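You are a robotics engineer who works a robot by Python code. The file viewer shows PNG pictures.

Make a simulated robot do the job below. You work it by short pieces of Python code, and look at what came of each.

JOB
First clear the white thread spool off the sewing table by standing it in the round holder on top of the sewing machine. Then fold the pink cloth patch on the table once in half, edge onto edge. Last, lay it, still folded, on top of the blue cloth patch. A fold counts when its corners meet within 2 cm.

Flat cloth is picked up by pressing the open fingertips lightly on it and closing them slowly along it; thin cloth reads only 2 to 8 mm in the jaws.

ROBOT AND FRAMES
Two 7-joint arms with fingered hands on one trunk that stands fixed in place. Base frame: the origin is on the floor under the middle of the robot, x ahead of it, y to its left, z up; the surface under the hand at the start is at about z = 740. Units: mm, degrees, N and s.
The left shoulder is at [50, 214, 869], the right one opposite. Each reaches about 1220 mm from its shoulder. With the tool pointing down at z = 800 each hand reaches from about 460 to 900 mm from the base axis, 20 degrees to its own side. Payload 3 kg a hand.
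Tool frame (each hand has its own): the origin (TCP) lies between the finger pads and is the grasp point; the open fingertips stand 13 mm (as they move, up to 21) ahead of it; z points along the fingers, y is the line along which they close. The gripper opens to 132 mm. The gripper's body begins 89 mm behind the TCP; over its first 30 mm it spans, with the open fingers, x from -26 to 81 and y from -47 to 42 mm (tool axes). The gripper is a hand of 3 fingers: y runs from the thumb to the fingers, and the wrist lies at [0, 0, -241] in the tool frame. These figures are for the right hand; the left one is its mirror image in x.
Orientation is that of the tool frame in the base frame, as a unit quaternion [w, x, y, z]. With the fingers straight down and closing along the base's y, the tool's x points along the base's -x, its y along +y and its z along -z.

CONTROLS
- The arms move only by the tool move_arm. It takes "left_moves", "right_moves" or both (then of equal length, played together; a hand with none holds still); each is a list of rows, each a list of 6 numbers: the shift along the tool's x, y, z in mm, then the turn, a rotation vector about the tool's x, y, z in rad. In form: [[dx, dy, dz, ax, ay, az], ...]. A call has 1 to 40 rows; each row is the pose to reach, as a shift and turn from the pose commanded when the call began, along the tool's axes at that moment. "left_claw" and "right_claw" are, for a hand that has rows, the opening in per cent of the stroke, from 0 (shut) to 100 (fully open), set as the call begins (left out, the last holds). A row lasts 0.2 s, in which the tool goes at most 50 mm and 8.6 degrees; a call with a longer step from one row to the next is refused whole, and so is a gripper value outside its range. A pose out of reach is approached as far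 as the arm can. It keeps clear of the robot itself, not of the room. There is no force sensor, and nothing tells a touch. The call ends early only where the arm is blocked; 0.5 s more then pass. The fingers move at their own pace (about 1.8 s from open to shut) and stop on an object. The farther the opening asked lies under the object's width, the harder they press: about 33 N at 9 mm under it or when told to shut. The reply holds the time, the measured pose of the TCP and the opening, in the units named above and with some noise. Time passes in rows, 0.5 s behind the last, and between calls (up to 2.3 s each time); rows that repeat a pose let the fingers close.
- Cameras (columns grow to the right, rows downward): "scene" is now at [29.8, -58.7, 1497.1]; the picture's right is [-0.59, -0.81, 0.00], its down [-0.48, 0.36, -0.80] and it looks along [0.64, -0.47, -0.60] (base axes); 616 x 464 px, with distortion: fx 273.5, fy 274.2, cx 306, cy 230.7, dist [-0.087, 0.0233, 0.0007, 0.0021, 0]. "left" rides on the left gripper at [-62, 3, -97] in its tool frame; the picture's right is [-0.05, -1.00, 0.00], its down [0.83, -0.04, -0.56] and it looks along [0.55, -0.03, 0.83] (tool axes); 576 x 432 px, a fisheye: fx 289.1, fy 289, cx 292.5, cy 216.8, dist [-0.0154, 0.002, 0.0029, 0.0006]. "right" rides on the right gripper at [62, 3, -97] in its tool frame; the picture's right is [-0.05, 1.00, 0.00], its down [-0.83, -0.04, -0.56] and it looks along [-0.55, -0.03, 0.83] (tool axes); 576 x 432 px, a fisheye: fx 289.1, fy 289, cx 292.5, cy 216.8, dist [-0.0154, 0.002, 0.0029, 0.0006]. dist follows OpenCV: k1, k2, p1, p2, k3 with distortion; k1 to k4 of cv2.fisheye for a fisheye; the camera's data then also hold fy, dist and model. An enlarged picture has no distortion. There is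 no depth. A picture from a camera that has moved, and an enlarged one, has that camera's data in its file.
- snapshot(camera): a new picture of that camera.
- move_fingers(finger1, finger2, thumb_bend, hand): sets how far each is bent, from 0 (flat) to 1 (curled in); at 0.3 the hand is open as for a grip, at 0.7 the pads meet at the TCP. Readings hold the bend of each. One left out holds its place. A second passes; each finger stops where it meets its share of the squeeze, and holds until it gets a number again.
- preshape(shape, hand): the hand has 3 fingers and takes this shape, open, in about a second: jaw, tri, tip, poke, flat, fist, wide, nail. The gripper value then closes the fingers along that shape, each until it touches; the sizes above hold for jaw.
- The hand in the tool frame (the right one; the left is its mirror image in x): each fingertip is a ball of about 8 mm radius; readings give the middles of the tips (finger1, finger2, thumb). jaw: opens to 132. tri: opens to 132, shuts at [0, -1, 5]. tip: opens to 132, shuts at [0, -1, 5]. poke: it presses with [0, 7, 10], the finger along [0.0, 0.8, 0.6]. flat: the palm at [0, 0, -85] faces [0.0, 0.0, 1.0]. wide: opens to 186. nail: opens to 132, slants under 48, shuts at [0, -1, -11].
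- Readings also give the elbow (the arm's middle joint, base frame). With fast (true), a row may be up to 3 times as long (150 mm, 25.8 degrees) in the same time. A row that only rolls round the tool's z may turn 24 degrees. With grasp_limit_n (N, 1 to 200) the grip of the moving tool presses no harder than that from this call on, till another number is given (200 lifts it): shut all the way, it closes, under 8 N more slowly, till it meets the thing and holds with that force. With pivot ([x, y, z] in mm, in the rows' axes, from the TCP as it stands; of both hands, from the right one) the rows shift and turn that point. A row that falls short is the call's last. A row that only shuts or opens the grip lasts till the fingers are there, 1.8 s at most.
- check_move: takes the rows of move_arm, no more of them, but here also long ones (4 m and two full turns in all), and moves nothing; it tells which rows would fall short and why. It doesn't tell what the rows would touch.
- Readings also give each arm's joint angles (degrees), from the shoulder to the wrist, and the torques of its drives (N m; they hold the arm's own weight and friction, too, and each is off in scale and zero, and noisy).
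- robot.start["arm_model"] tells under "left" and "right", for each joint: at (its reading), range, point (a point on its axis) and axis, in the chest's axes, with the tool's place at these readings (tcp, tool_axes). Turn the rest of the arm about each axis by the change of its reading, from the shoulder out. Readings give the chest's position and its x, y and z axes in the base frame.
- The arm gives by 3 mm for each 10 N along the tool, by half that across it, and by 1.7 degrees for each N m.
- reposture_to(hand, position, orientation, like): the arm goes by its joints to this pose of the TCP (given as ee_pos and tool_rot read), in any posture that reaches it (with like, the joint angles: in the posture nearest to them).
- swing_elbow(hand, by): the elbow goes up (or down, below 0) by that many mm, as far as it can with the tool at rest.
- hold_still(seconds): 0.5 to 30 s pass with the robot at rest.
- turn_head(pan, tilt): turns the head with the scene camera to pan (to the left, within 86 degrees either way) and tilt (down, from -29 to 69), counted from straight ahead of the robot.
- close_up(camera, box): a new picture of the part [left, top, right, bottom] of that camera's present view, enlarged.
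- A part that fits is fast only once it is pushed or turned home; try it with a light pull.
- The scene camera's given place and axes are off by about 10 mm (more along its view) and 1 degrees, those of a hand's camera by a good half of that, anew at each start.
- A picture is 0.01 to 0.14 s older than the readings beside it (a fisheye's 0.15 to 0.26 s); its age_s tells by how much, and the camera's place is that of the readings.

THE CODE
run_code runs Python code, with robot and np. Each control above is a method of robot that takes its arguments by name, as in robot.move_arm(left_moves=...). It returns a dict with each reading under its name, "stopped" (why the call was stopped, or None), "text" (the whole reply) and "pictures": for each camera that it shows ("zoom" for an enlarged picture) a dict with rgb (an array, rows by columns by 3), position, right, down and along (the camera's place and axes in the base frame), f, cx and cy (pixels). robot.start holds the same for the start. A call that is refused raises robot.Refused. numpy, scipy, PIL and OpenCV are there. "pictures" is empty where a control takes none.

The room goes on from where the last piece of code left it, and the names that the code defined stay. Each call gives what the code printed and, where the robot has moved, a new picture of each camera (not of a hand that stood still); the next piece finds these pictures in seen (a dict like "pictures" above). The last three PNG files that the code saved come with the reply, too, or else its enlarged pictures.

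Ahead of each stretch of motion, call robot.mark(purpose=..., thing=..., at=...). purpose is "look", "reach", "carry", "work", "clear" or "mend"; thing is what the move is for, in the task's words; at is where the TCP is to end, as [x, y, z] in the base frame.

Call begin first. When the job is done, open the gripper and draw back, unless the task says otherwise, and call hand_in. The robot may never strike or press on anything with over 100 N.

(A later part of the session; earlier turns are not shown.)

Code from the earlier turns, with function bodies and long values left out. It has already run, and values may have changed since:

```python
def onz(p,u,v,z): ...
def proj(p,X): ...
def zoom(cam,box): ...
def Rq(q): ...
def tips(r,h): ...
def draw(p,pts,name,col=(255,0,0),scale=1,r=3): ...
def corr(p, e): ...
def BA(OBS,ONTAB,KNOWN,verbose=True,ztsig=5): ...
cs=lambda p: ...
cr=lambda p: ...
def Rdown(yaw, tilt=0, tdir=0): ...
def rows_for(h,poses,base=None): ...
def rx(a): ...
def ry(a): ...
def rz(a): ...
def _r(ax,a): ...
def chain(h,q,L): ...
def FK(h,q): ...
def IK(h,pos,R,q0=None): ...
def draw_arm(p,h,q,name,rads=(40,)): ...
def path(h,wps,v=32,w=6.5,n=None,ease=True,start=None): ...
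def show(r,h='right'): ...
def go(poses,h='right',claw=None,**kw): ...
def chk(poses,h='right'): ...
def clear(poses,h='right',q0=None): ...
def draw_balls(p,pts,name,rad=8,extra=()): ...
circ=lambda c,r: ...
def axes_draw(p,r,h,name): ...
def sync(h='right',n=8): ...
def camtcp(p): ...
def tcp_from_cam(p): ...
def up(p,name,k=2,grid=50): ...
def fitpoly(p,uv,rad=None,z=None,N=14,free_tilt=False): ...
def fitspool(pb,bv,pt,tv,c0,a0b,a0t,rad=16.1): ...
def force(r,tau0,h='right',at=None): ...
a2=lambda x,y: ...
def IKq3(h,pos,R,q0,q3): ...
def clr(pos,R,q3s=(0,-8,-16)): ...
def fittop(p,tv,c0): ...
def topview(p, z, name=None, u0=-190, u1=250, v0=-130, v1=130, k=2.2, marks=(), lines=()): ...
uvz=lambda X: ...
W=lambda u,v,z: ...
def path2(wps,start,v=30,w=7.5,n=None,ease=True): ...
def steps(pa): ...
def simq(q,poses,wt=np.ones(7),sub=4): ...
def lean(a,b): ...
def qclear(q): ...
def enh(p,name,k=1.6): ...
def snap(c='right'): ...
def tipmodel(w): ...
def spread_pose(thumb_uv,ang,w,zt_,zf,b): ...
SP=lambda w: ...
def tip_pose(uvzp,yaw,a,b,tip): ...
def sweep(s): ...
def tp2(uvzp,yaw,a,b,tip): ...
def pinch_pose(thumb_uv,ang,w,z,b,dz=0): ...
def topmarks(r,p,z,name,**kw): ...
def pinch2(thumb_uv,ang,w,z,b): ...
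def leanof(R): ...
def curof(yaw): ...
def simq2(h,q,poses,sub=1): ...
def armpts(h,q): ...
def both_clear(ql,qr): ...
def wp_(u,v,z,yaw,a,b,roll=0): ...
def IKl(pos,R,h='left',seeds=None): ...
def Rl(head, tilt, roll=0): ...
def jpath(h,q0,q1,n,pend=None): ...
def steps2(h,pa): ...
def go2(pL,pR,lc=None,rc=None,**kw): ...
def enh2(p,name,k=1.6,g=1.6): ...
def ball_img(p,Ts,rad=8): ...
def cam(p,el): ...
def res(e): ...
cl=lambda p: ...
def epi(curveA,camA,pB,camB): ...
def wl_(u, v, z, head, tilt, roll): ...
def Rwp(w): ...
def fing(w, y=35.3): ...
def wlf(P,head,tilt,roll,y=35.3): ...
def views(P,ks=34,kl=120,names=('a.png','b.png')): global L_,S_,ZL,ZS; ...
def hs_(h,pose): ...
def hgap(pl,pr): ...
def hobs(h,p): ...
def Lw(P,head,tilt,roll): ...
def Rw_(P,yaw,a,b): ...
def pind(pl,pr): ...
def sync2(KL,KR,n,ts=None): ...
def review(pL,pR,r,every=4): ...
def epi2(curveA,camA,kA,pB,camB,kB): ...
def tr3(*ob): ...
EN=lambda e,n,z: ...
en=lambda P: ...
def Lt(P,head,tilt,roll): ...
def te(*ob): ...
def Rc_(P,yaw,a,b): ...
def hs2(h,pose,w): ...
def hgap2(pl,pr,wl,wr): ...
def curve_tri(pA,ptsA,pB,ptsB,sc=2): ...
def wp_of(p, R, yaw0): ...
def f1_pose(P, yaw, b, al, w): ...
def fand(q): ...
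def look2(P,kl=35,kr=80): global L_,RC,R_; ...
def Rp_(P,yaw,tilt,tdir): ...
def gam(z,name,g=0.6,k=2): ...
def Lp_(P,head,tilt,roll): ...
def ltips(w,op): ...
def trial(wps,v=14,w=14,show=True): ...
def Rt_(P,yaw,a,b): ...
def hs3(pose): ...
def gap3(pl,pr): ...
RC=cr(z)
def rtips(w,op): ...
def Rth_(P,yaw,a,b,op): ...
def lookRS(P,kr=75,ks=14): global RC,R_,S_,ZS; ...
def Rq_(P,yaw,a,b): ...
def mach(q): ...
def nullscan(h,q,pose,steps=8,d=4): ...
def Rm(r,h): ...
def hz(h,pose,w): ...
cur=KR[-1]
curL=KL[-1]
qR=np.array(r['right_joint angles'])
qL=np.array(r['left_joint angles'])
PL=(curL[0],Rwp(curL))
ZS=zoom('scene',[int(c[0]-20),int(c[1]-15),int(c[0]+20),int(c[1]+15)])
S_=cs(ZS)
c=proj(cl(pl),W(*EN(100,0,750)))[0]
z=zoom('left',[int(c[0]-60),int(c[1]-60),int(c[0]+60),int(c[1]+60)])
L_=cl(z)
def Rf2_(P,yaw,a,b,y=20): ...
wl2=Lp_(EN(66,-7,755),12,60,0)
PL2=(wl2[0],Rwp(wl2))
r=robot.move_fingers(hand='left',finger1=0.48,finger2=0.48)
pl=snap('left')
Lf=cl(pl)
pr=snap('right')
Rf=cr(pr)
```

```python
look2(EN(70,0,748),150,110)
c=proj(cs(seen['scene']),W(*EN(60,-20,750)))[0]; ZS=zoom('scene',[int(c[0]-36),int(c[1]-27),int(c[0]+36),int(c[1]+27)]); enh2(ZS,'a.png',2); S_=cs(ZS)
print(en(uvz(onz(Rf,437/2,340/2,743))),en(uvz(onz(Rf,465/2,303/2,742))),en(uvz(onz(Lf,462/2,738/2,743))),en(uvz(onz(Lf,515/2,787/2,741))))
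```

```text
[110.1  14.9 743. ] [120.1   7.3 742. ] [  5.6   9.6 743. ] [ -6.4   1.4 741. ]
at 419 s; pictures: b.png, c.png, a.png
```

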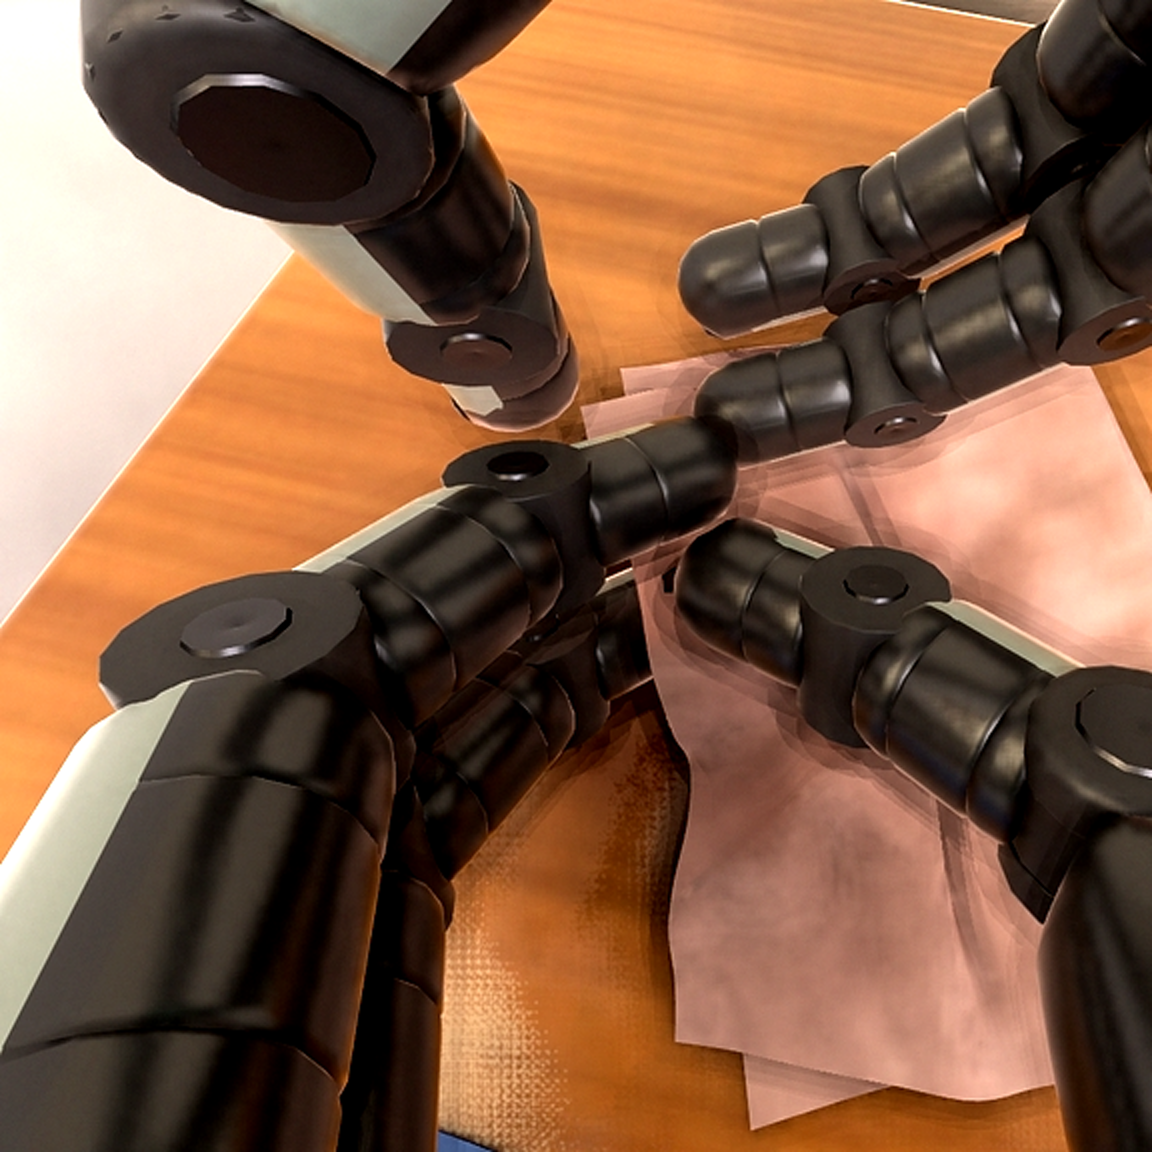

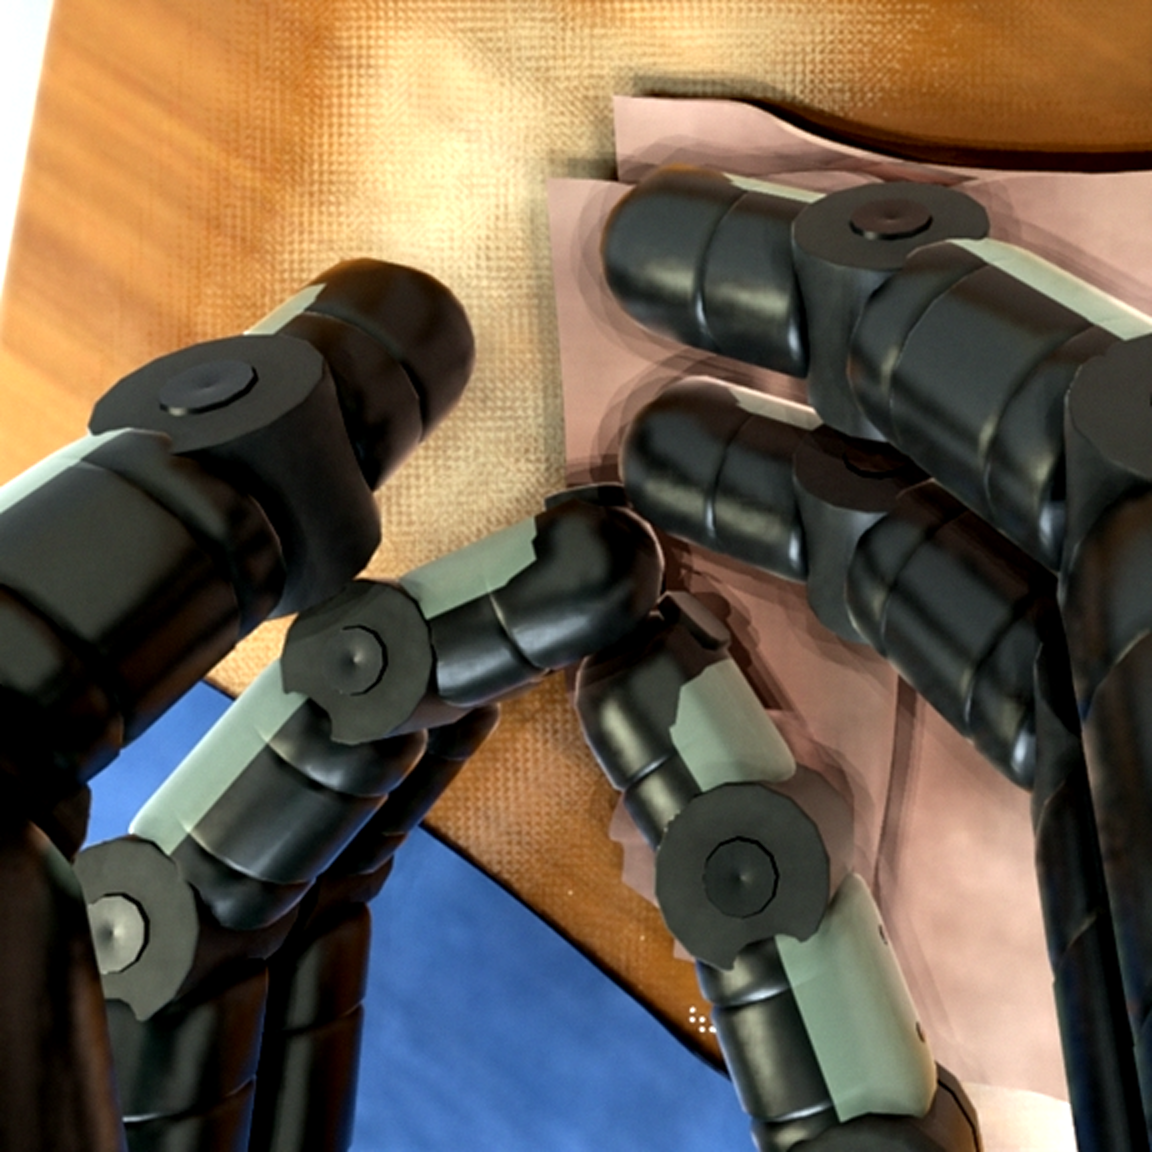

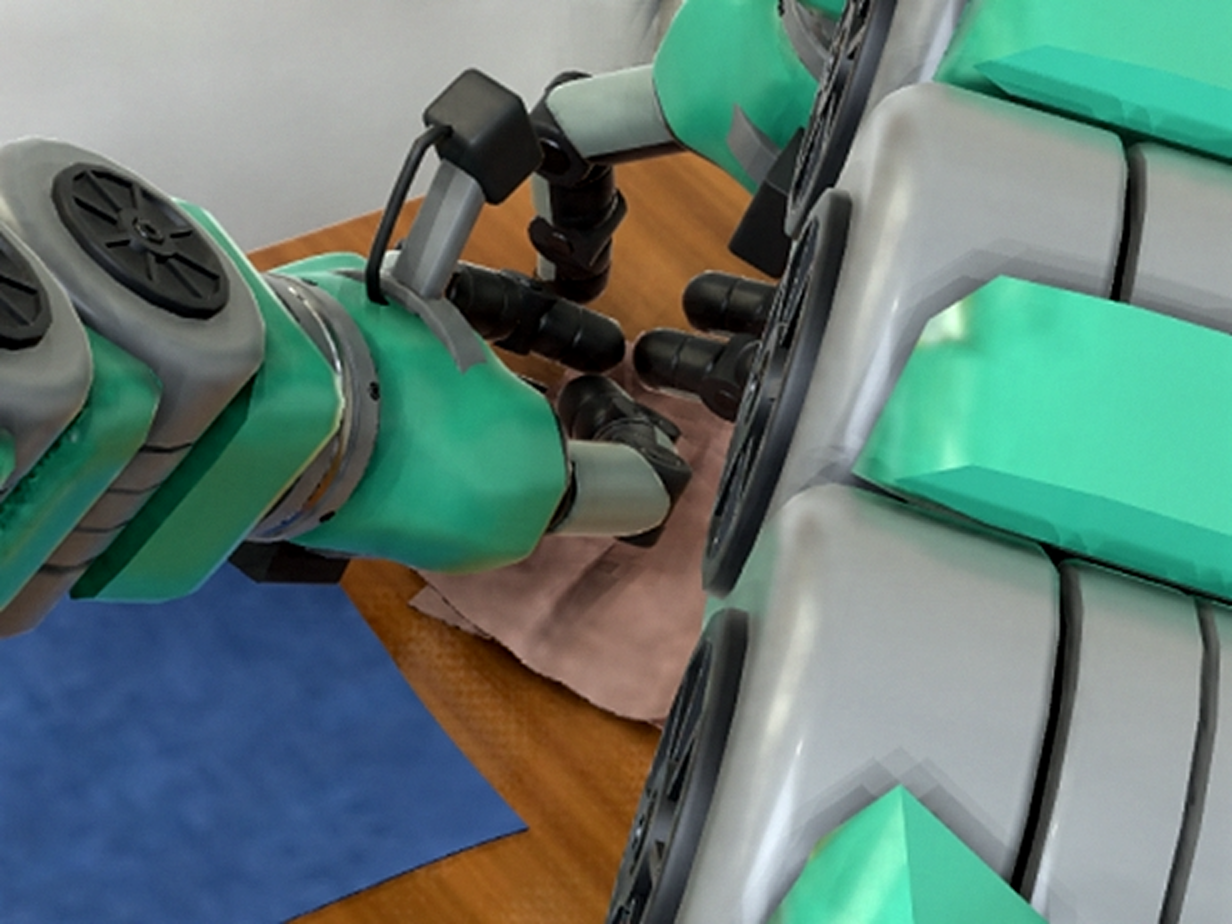

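```python
r=robot.snapshot(camera='left'); print({k:r[k] for k in r if k in ('left_bend','left_fingertips','right_bend','clock','left_joint torques')})
pl=r['pictures']['left']; enh2(pl,'b.png',2,1.8); Lf=cl(pl); pr=snap('right'); enh2(pr,'c.png',2,1.8); Rf=cr(pr)
```

```text
{}
at 419 s; pictures: b.png, c.png
```

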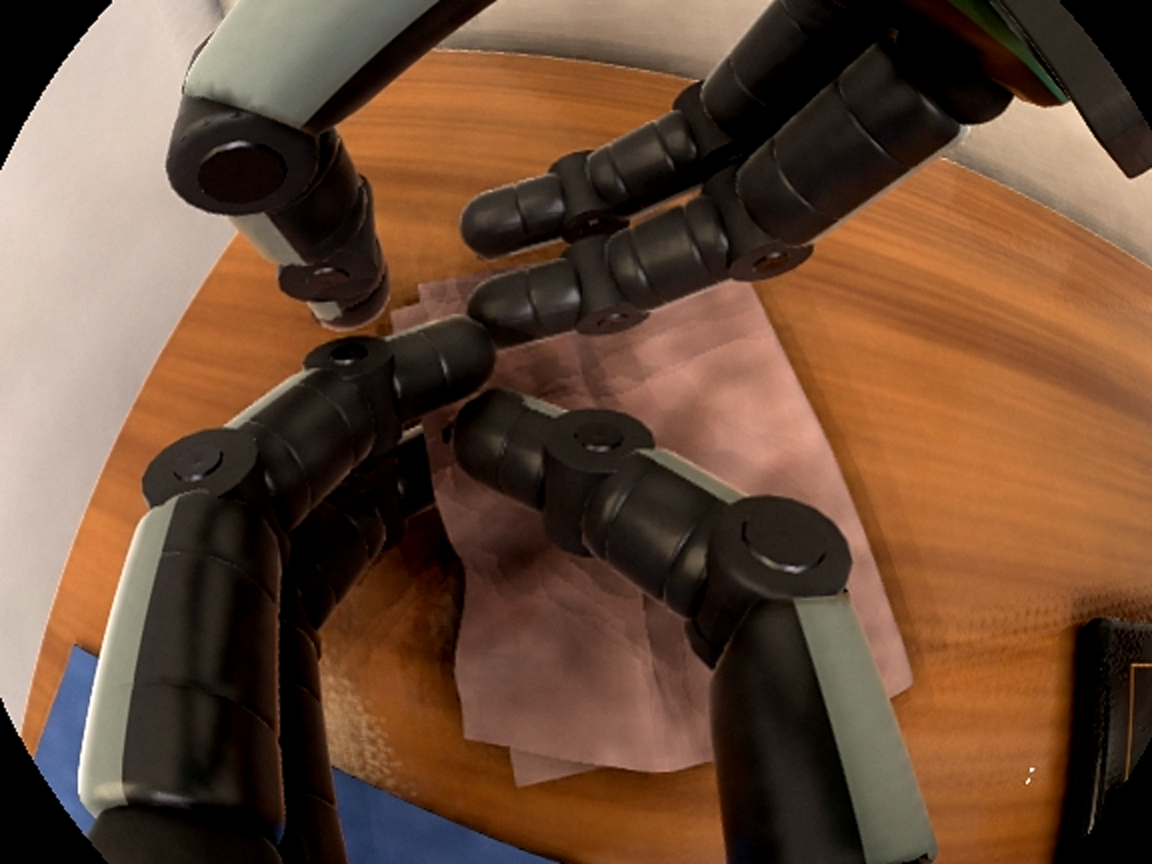

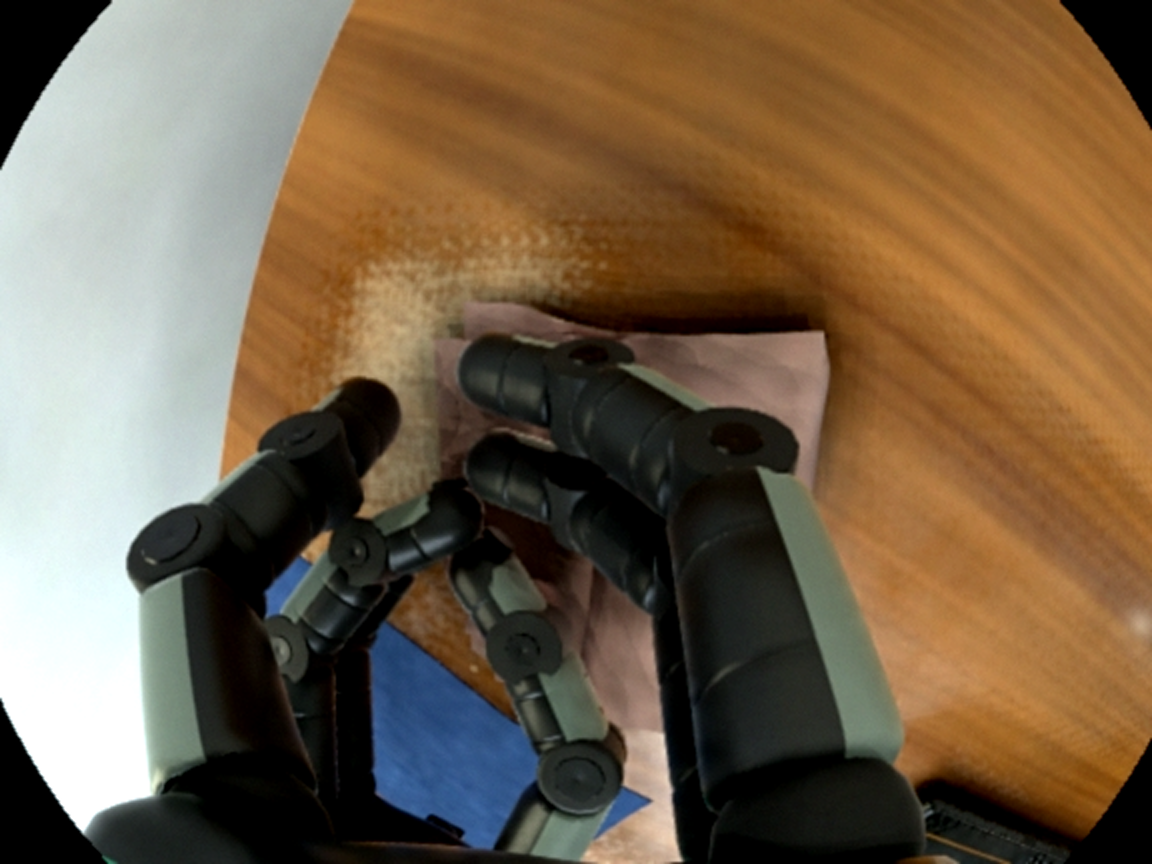

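```python
w1=Rc_(EN(104,-27,775),-135,21,5); w2=Rc_(EN(108,-50,825),-135,18,2)
pa=path2([w1,w2],cur,v=18,w=6); Q=simq2('right',qR,pa,2); print([hgap2(PL,p,60,30)[0] for p in pa],[mach(q)[0] for q in Q])
robot.mark(purpose='clear',thing='far corner of the pink cloth patch',at=[float(x) for x in w2[0]])
r=go2(None,pa[:3]); r=go2(None,pa[3:],rc=70); cur=w2; qR=np.array(r['right_joint angles']); print(r['left_bend'],r['left_fingertips'])
look2(EN(60,-25,745),200,120)
```

```text
[0, 10, 22, 36, 45, 50] [124, 134, 145, 153, 157, 157]
right t 420.2 uvz [ 94.4 -11.7 799. ] cmd [ 93.7 -13.9 798.2] w 20.2 bend [0.77, 0.78, 0.5] tips [[11.5, -9.1, -0.2], [-11.6, -10.8, -1.2], [0.5, -42.2, 3.9]] 
  q [-7.3, 24.6, 18.4, 5.3, 1.9, 21.2, 104.5] tau [-0.92, -20.7, -2.34, -4.86, 0.31, -0.37, 0.06]
right t 421.2 uvz [104.3 -25.9 831.3] cmd [103.8 -27.5 829.8] w 86.5 bend [0.43, 0.43, 0.44] tips [[12.2, 52.3, 5.9], [-11.7, 53.4, 6.4], [0.4, -54.1, 5.0]] 
  q [-5.3, 25.3, 17.6, 2.7, 3.4, 25.5, 104.3] tau [-0.13, -21.37, -2.24, -3.79, 0.45, -0.31, 0.03]
[0.48, 0.48, 0.94] [[-11.5, 43.2, 5.3], [11.5, 44.0, 4.3], [0.0, 10.8, -3.4]]
at 421 s; pictures: scene, right, left, b.png, c.png
```

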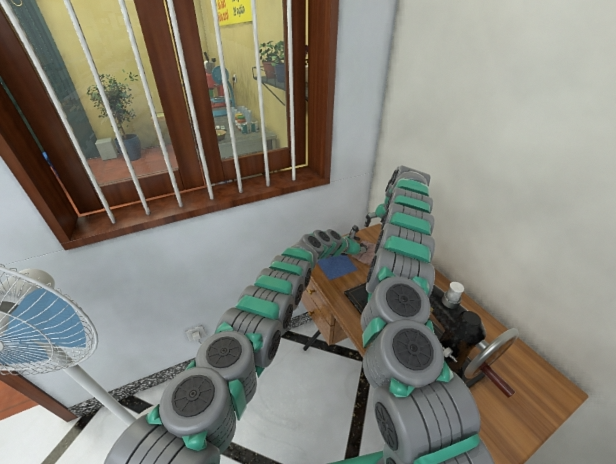

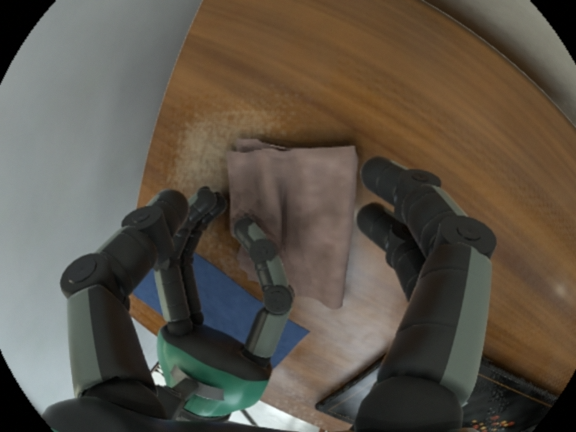

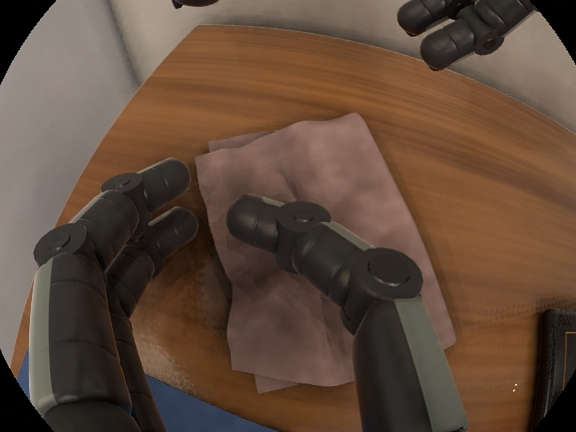

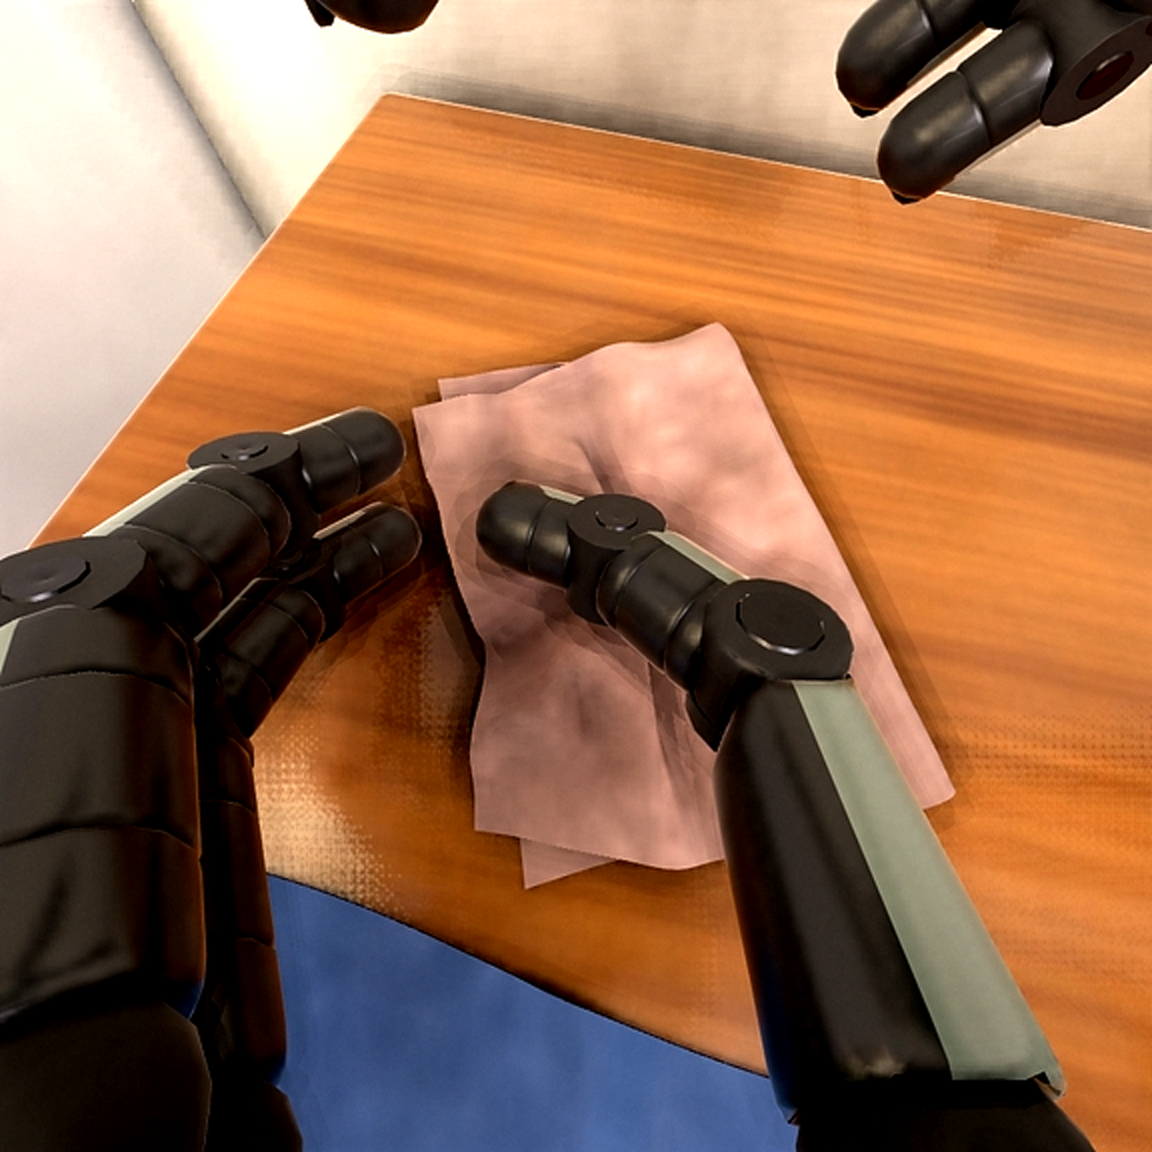

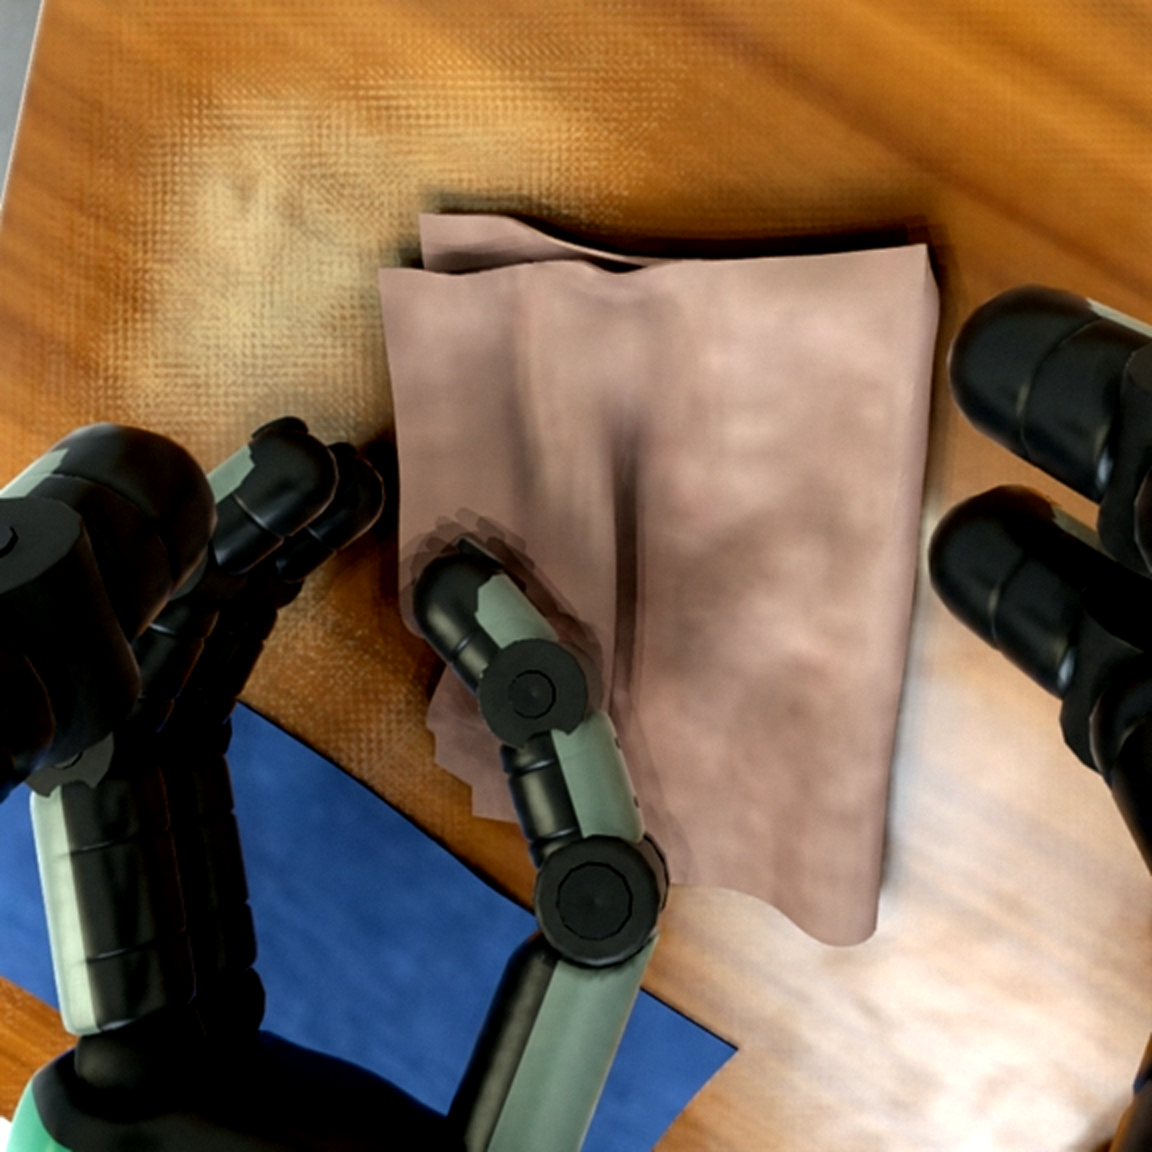

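```python
C={}
for nm,a_,b_ in (('p1',(420,213),(438,380)),('p2',(379,268),(412,408)),('p3',(435,762),(475,830)),('p4',(472,817),(525,889)),('cfar',(925,244),(718,322)),('cnear',(868,940),(953,800)),('arch',(405,615),(468,598))):
    C[nm],rs=te((RC,a_[0]/2,a_[1]/2),(L_,b_[0]/2,b_[1]/2)); print(nm,C[nm],rs,en(uvz(onz(RC,a_[0]/2,a_[1]/2,742))))
print(np.linalg.norm(C['p1']-C['p2']),np.linalg.norm(C['p3']-C['p4']))
c=proj(cs(seen['scene']),W(*EN(50,-35,750)))[0]; ZS=zoom('scene',[int(c[0]-36),int(c[1]-27),int(c[0]+36),int(c[1]+27)]); enh2(ZS,'a.png',2); S_=cs(ZS)
print({k:en(uvz(v)).tolist() for k,v in zip(('f1','f2','th'),tips(r,'left'))})
```

```text
p1 [120.    7.9 744.1] [0.9, 0.9] [119.8   9.8 742. ]
p2 [110.1  15.4 745.1] [0.8, 0.8] [109.5  18.  742. ]
p3 [  5.3  10.2 739.5] [0.7, 0.7] [  7.5   9.7 742. ]
p4 [ -6.5   1.7 740. ] [0.6, 0.6] [ -4.5   1.4 742. ]
cfar [123.7 -76.8 749.5] [1.6, 1.6] [123.3 -75.  742. ]
cnear [ -9.  -84.3 746.9] [1.0, 1.0] [-12.3 -83.7 742. ]
arch [ 49.    5.7 756. ] [2.2, 2.2] [ 41.1  15.4 742. ]
12.460337074092342 14.551288602732063
{'f1': [81.2, 17.9, 771.2], 'f2': [69.4, 21.5, 751.8], 'th': [60.9, -10.6, 765.6]}
at 421 s; pictures: a.png
```

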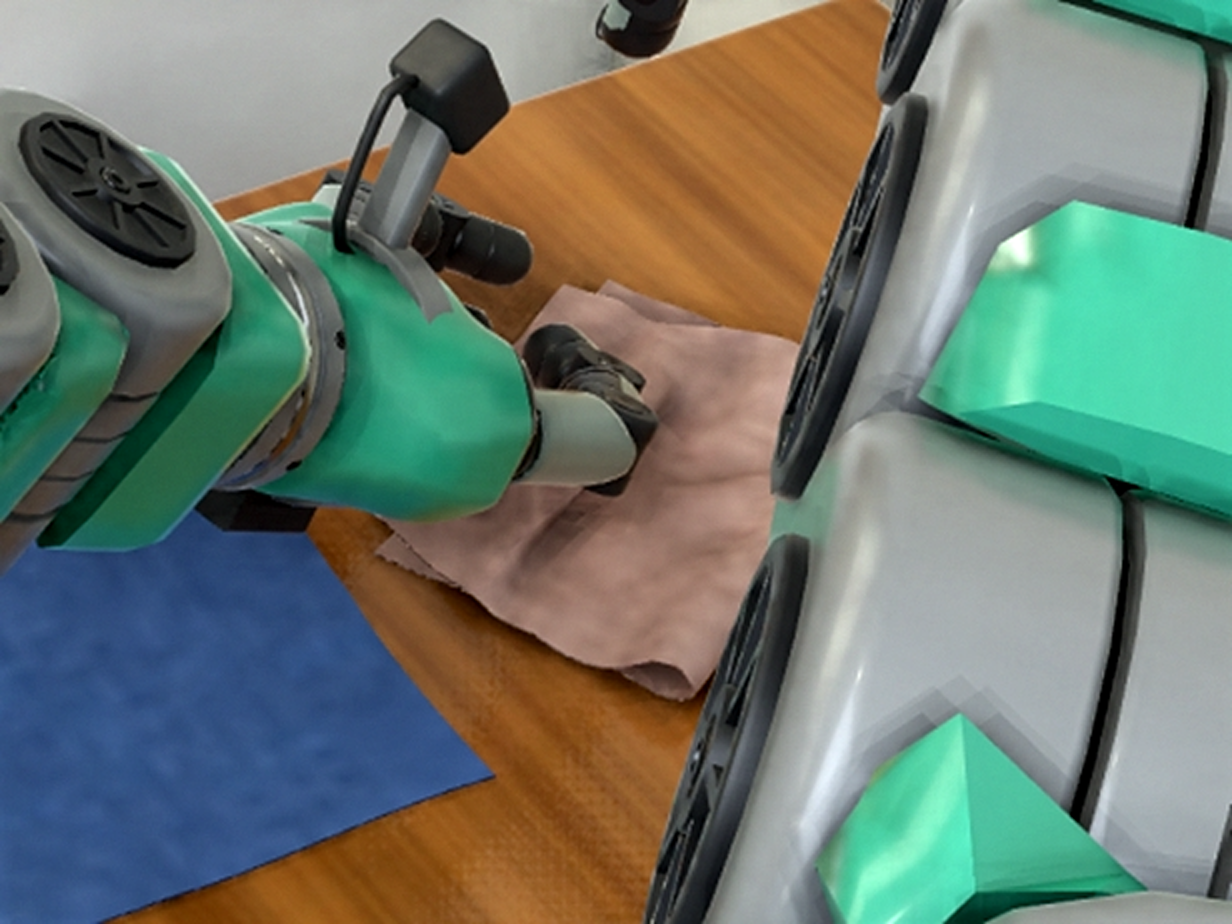

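```python
LF=np.array([11.5,44,4.8])
def Lf_(P,head,tilt,roll):
    w=wl_(0,0,0,head,tilt,roll); return (W(*P)-Rwp(w)@LF,)+w[1:]
print(en(uvz(curL[0]+Rwp(curL)@LF)))
KL=[curL,Lf_(EN(55,24,761),12,59,-1),Lf_(EN(22,18,764),13,56,-4),Lf_(EN(7,10.5,754),14,55,-5)]
opR=44; yR=opR/2+8
KR=[cur,Rf2_(EN(102,-50,800),-130,19,3,yR),Rf2_(EN(106,-5,778),-113,23,7,yR),Rf2_(EN(108,15,756),-105,24,8,yR)]
pL,pR=sync2(KL,KR,12)
print(steps2('left',pL),steps2('right',pR))
QL=simq2('left',qL,pL,2); QR=simq2('right',qR,pR,2)
print([hgap2(a,b,60,70)[0] for a,b in zip(pL,pR)],[mach(q)[0] for q in QR],[fand(q) for q in QL])
print(both_clear(QL[-1],QR[-1]))
A,ra=hs2('right',pR[-1],opR); print([(en(uvz(a)).round().tolist(),round(a[2]-b,1)) for a,b in list(zip(A,ra))[:11]])
for t in ((11.5,44,4.8),(11.5,66,-11),(0,11,-3.4),(0,-14,-4),(0,-45,-25)): print(en(uvz(pL[-1][0]+pL[-1][1]@np.array(t))))
w=Rf2_(EN(118,13,747),-105,24,8,yR); print(mach(simq2('right',QR[-1],[(w[0],Rwp(w))],3)[-1]))
```

```text
[ 70.   20.4 753.6]
(np.float64(11.109928259051916), np.float64(1.370193968438814)) (np.float64(16.40856072858261), np.float64(6.283528059568725))
[49, 44, 39, 34, 30, 30, 30, 30, 33, 37, 40, 41] [155, 151, 146, 142, 140, 142, 142, 139, 136, 133, 130, 128] [246, 245, 244, 243, 241, 240, 240, 241, 242, 243, 244, 245]
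L [-31, 26, 1, 12, 81, 8, -14] mach 144 spool 401 umax -146 vmax -94 zmin 867 | R [-4, 26, 12, 6, 3, 18, 82] mach 129 spool 207 umax 31 vmax -19 zmin 932 | LR 203
[([126.0, 27.0, 766.0], np.float64(757.2)), ([108.0, 15.0, 756.0], np.float64(747.2)), ([135.0, 5.0, 777.0], np.float64(764.9)), ([116.0, -7.0, 767.0], np.float64(754.9)), ([135.0, -17.0, 802.0], np.float64(788.8)), ([117.0, -29.0, 792.0], np.float64(778.8)), ([117.0, -10.0, 827.0], np.float64(816.0)), ([98.0, -22.0, 817.0], np.float64(805.9)), ([82.0, 70.0, 768.0], np.float64(757.5)), ([65.0, 85.0, 779.0], np.float64(766.4)), ([47.0, 94.0, 803.0], np.float64(788.8))]
[  7.   10.5 754. ]
[ -0.3  34.3 764.6]
[ -1.4 -22.4 765.7]
[ -8.  -46.4 764.3]
[-32.5 -73.  774.1]
(116, 199)
at 421 s; pictures: none, as the robot has not moved
```

```python
robot.mark(purpose='reach',thing='top corners of the pink cloth patch',at=[float(x) for x in KR[-1][0]])
r=go2(pL,pR,rc=33.5); cur=KR[-1]; curL=KL[-1]; qR=np.array(r['right_joint angles']); qL=np.array(r['left_joint angles']); PL=(curL[0],Rwp(curL))
tauL0=r['left_joint torques']; tauR0=r['right_joint torques']
for h in ('left','right'): print({k:en(uvz(v)).tolist() for k,v in zip(('f1','f2','th'),tips(r,h))})
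print(both_clear(qL,qR))
pl=snap('left'); c=np.clip(proj(cl(pl),W(*EN(5,5,745)))[0],70,[506,362]); z=zoom('left',[int(c[0]-70),int(c[1]-70),int(c[0]+70),int(c[1]+70)]); enh2(z,'b.png',2,1.8); L_=cl(z)
lookRS(EN(80,0,745),130,27)
```

```text
left t 424.1 uvz [ -4.8 -57.9 759.8] cmd [ -1.9 -57.9 763. ] w 21.1 bend [0.48, 0.48, 0.96] tips [[-11.5, 43.2, 5.3], [11.5, 44.0, 4.3], [0.0, 10.8, -3.4]] 
  q [-30.0, 26.0, 0.0, 11.8, 81.2, 8.4, -14.3] tau [0.59, -29.53, 0.17, -3.68, 0.42, 0.22, -0.05]
right t 424.1 uvz [ 54.7  53.9 768.8] cmd [ 55.1  54.6 768.4] w 44.1 bend [0.57, 0.57, 0.57] tips [[12.0, 29.9, 4.3], [-12.2, 30.3, 5.3], [0.7, -30.5, 3.9]] 
  q [-4.5, 26.0, 12.6, 5.8, 3.3, 17.8, 82.5] tau [-0.8, -22.48, -0.97, -4.68, 0.09, -0.33, 0.06]
{'f1': [17.2, 6.3, 769.1], 'f2': [4.1, 11.8, 751.1], 'th': [-4.1, -21.3, 762.5]}
{'f1': [125.2, 26.2, 767.3], 'f2': [107.3, 14.3, 756.2], 'th': [81.7, 69.6, 768.3]}
L [-30, 26, 0, 12, 81, 8, -14] mach 144 spool 402 umax -147 vmax -95 zmin 866 | R [-4, 26, 13, 6, 3, 18, 82] mach 130 spool 208 umax 30 vmax -20 zmin 934 | LR 204
at 424 s; pictures: scene, right, left, b.png, c.png, a.png
```

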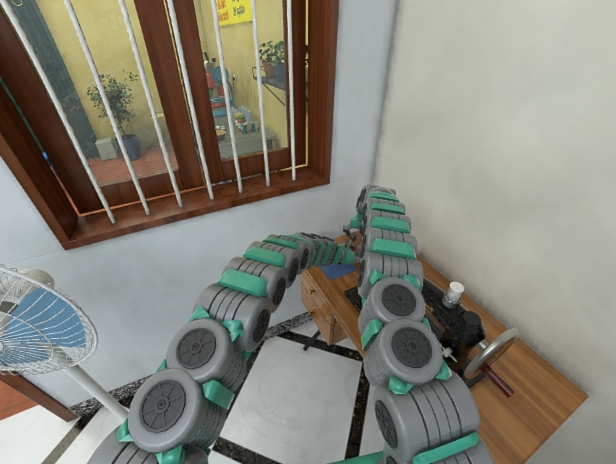

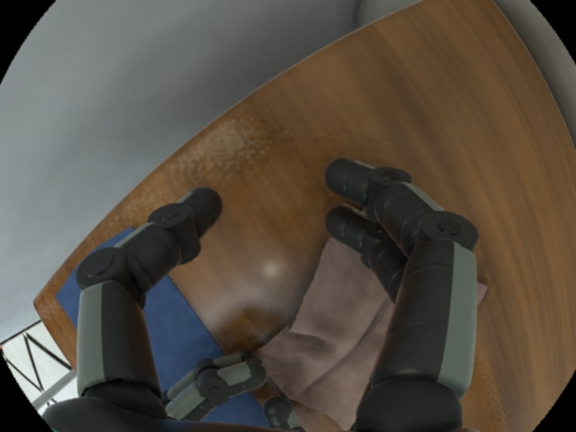

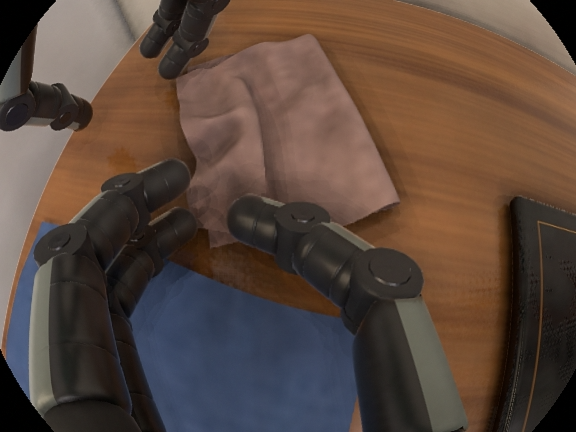

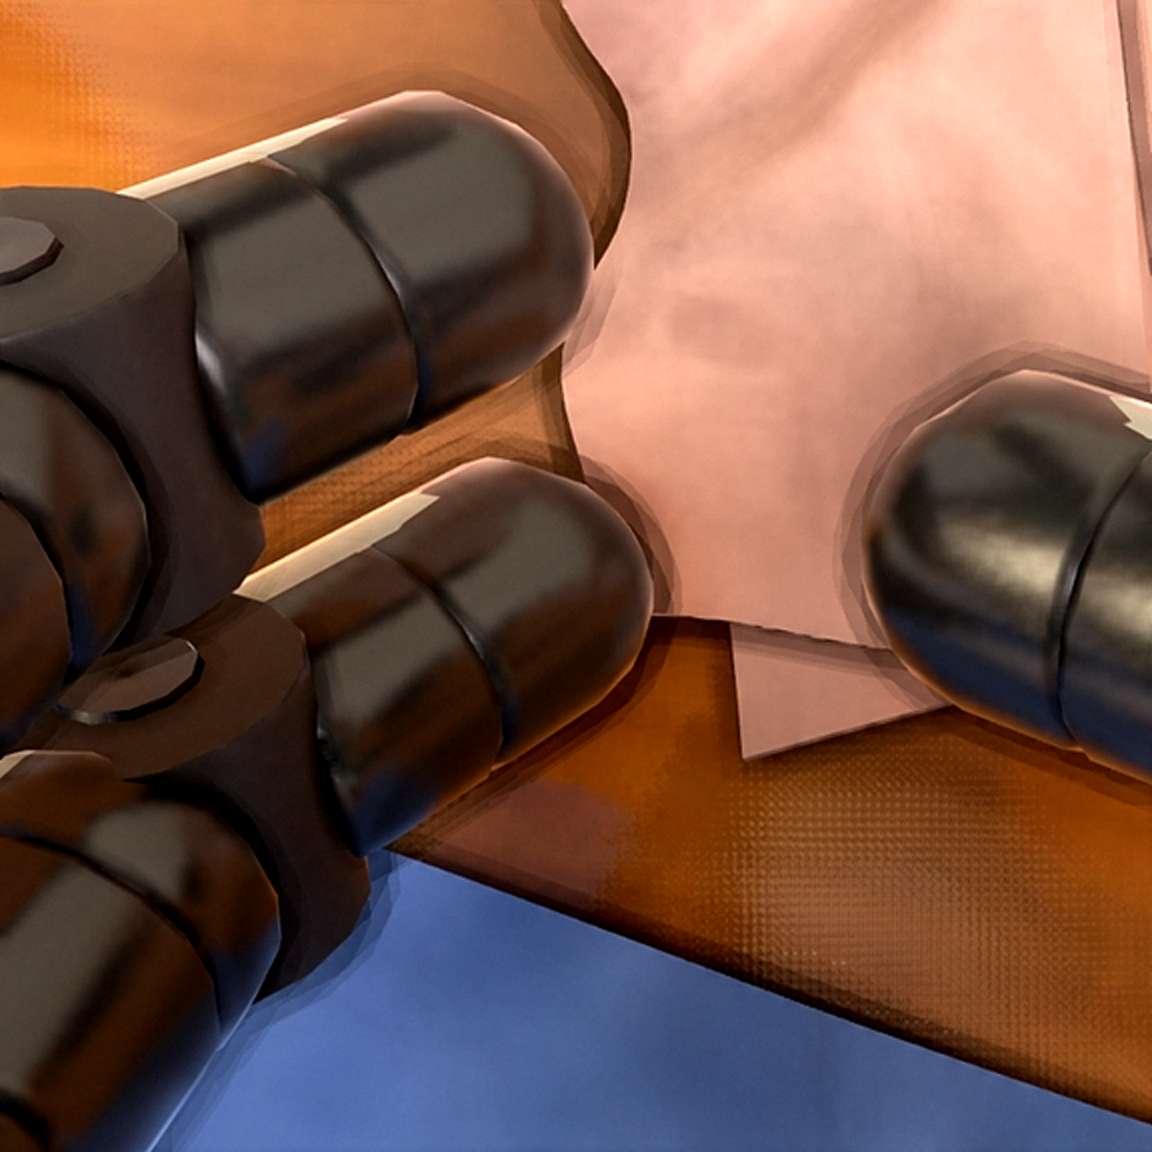

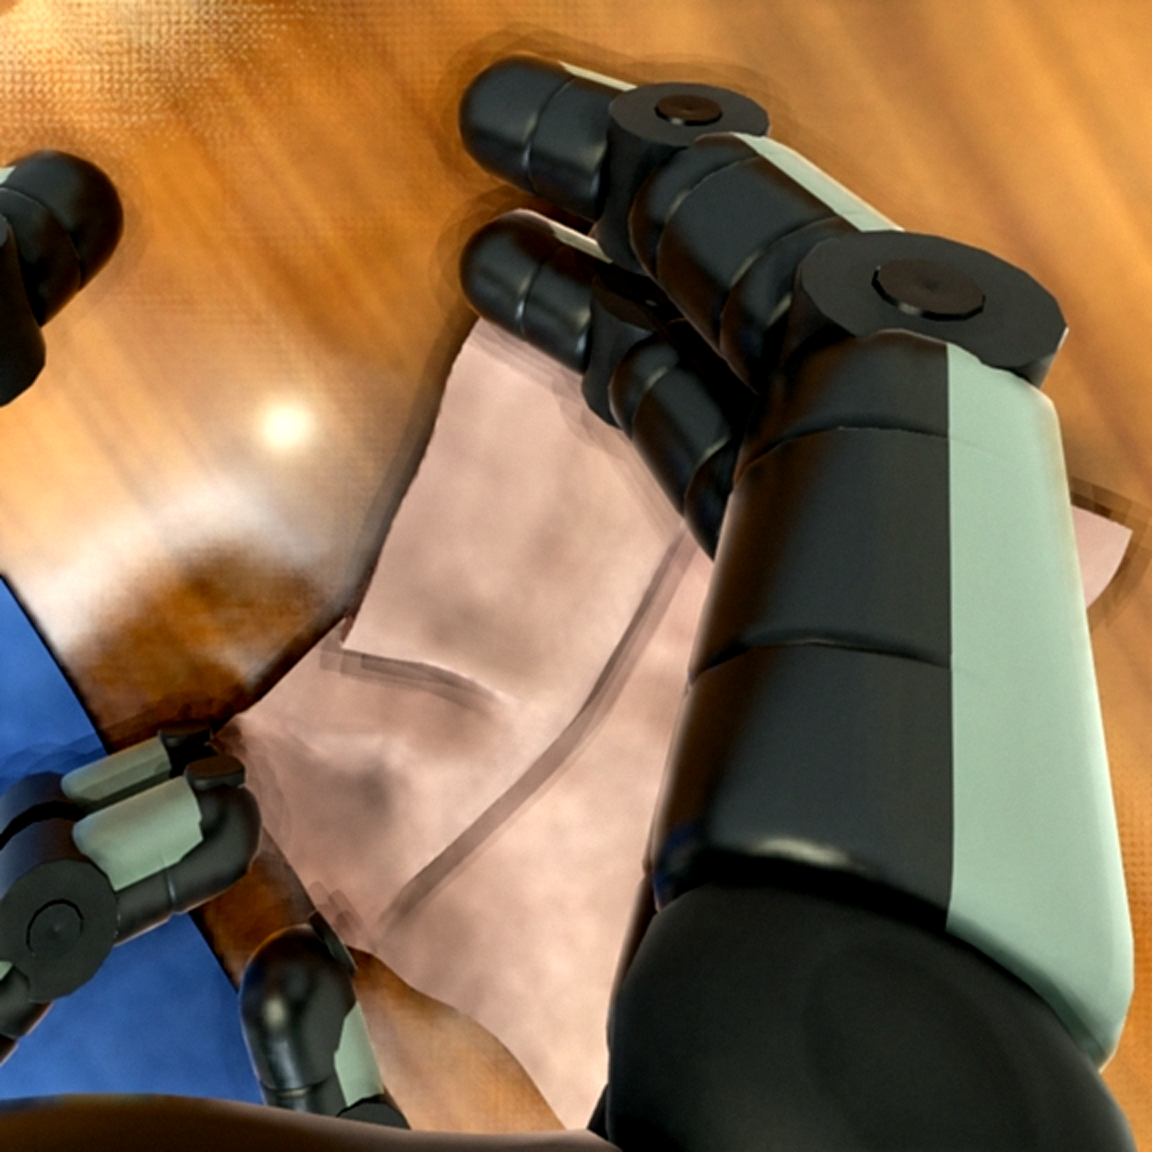

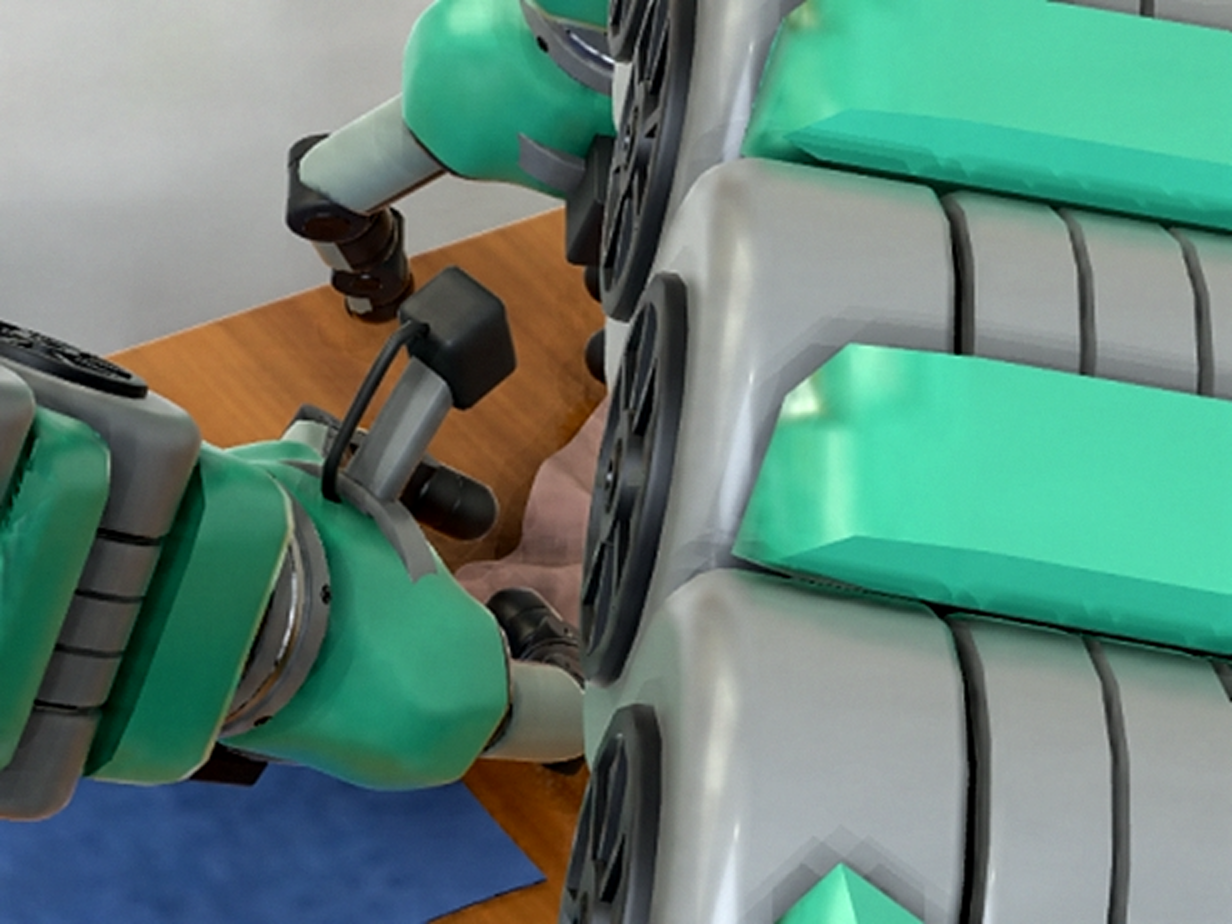

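```python
print('p3 est',en(uvz(onz(L_,603/2,610/2,741.5))),'p4',en(uvz(onz(L_,743/2,758/2,741))),'ball px',(proj(L_,tips(r,'left')[1])*2).round(),'foot',(proj(L_,W(*EN(4.1,11.8,741)))*2).round())
print('left cam',en(uvz(L_['position'])))
pl=snap('left'); c=np.clip(proj(cl(pl),W(*EN(108,12,745)))[0],30,[546,402]); z=zoom('left',[int(c[0]-30),int(c[1]-30),int(c[0]+30),int(c[1]+30)]); enh2(z,'b.png',2,1.8); L2=cl(z)
print('ballR px',(proj(L2,tips(r,'right')[1])*2).round(),'p2',(proj(L2,W(*EN(*C['p2'])))*2).round(),'p1',(proj(L2,W(*EN(*C['p1'])))*2).round())
```

```text
p3 est [  4.8   9.  741.5] p4 [ -7.    1.4 741. ] ball px [[499. 578.]] foot [[564. 631.]]
left cam [-47.7 -30.7 861.8]
ballR px [[483. 452.]] p2 [[571. 635.]] p1 [[726. 480.]]
at 424 s; pictures: b.png
```

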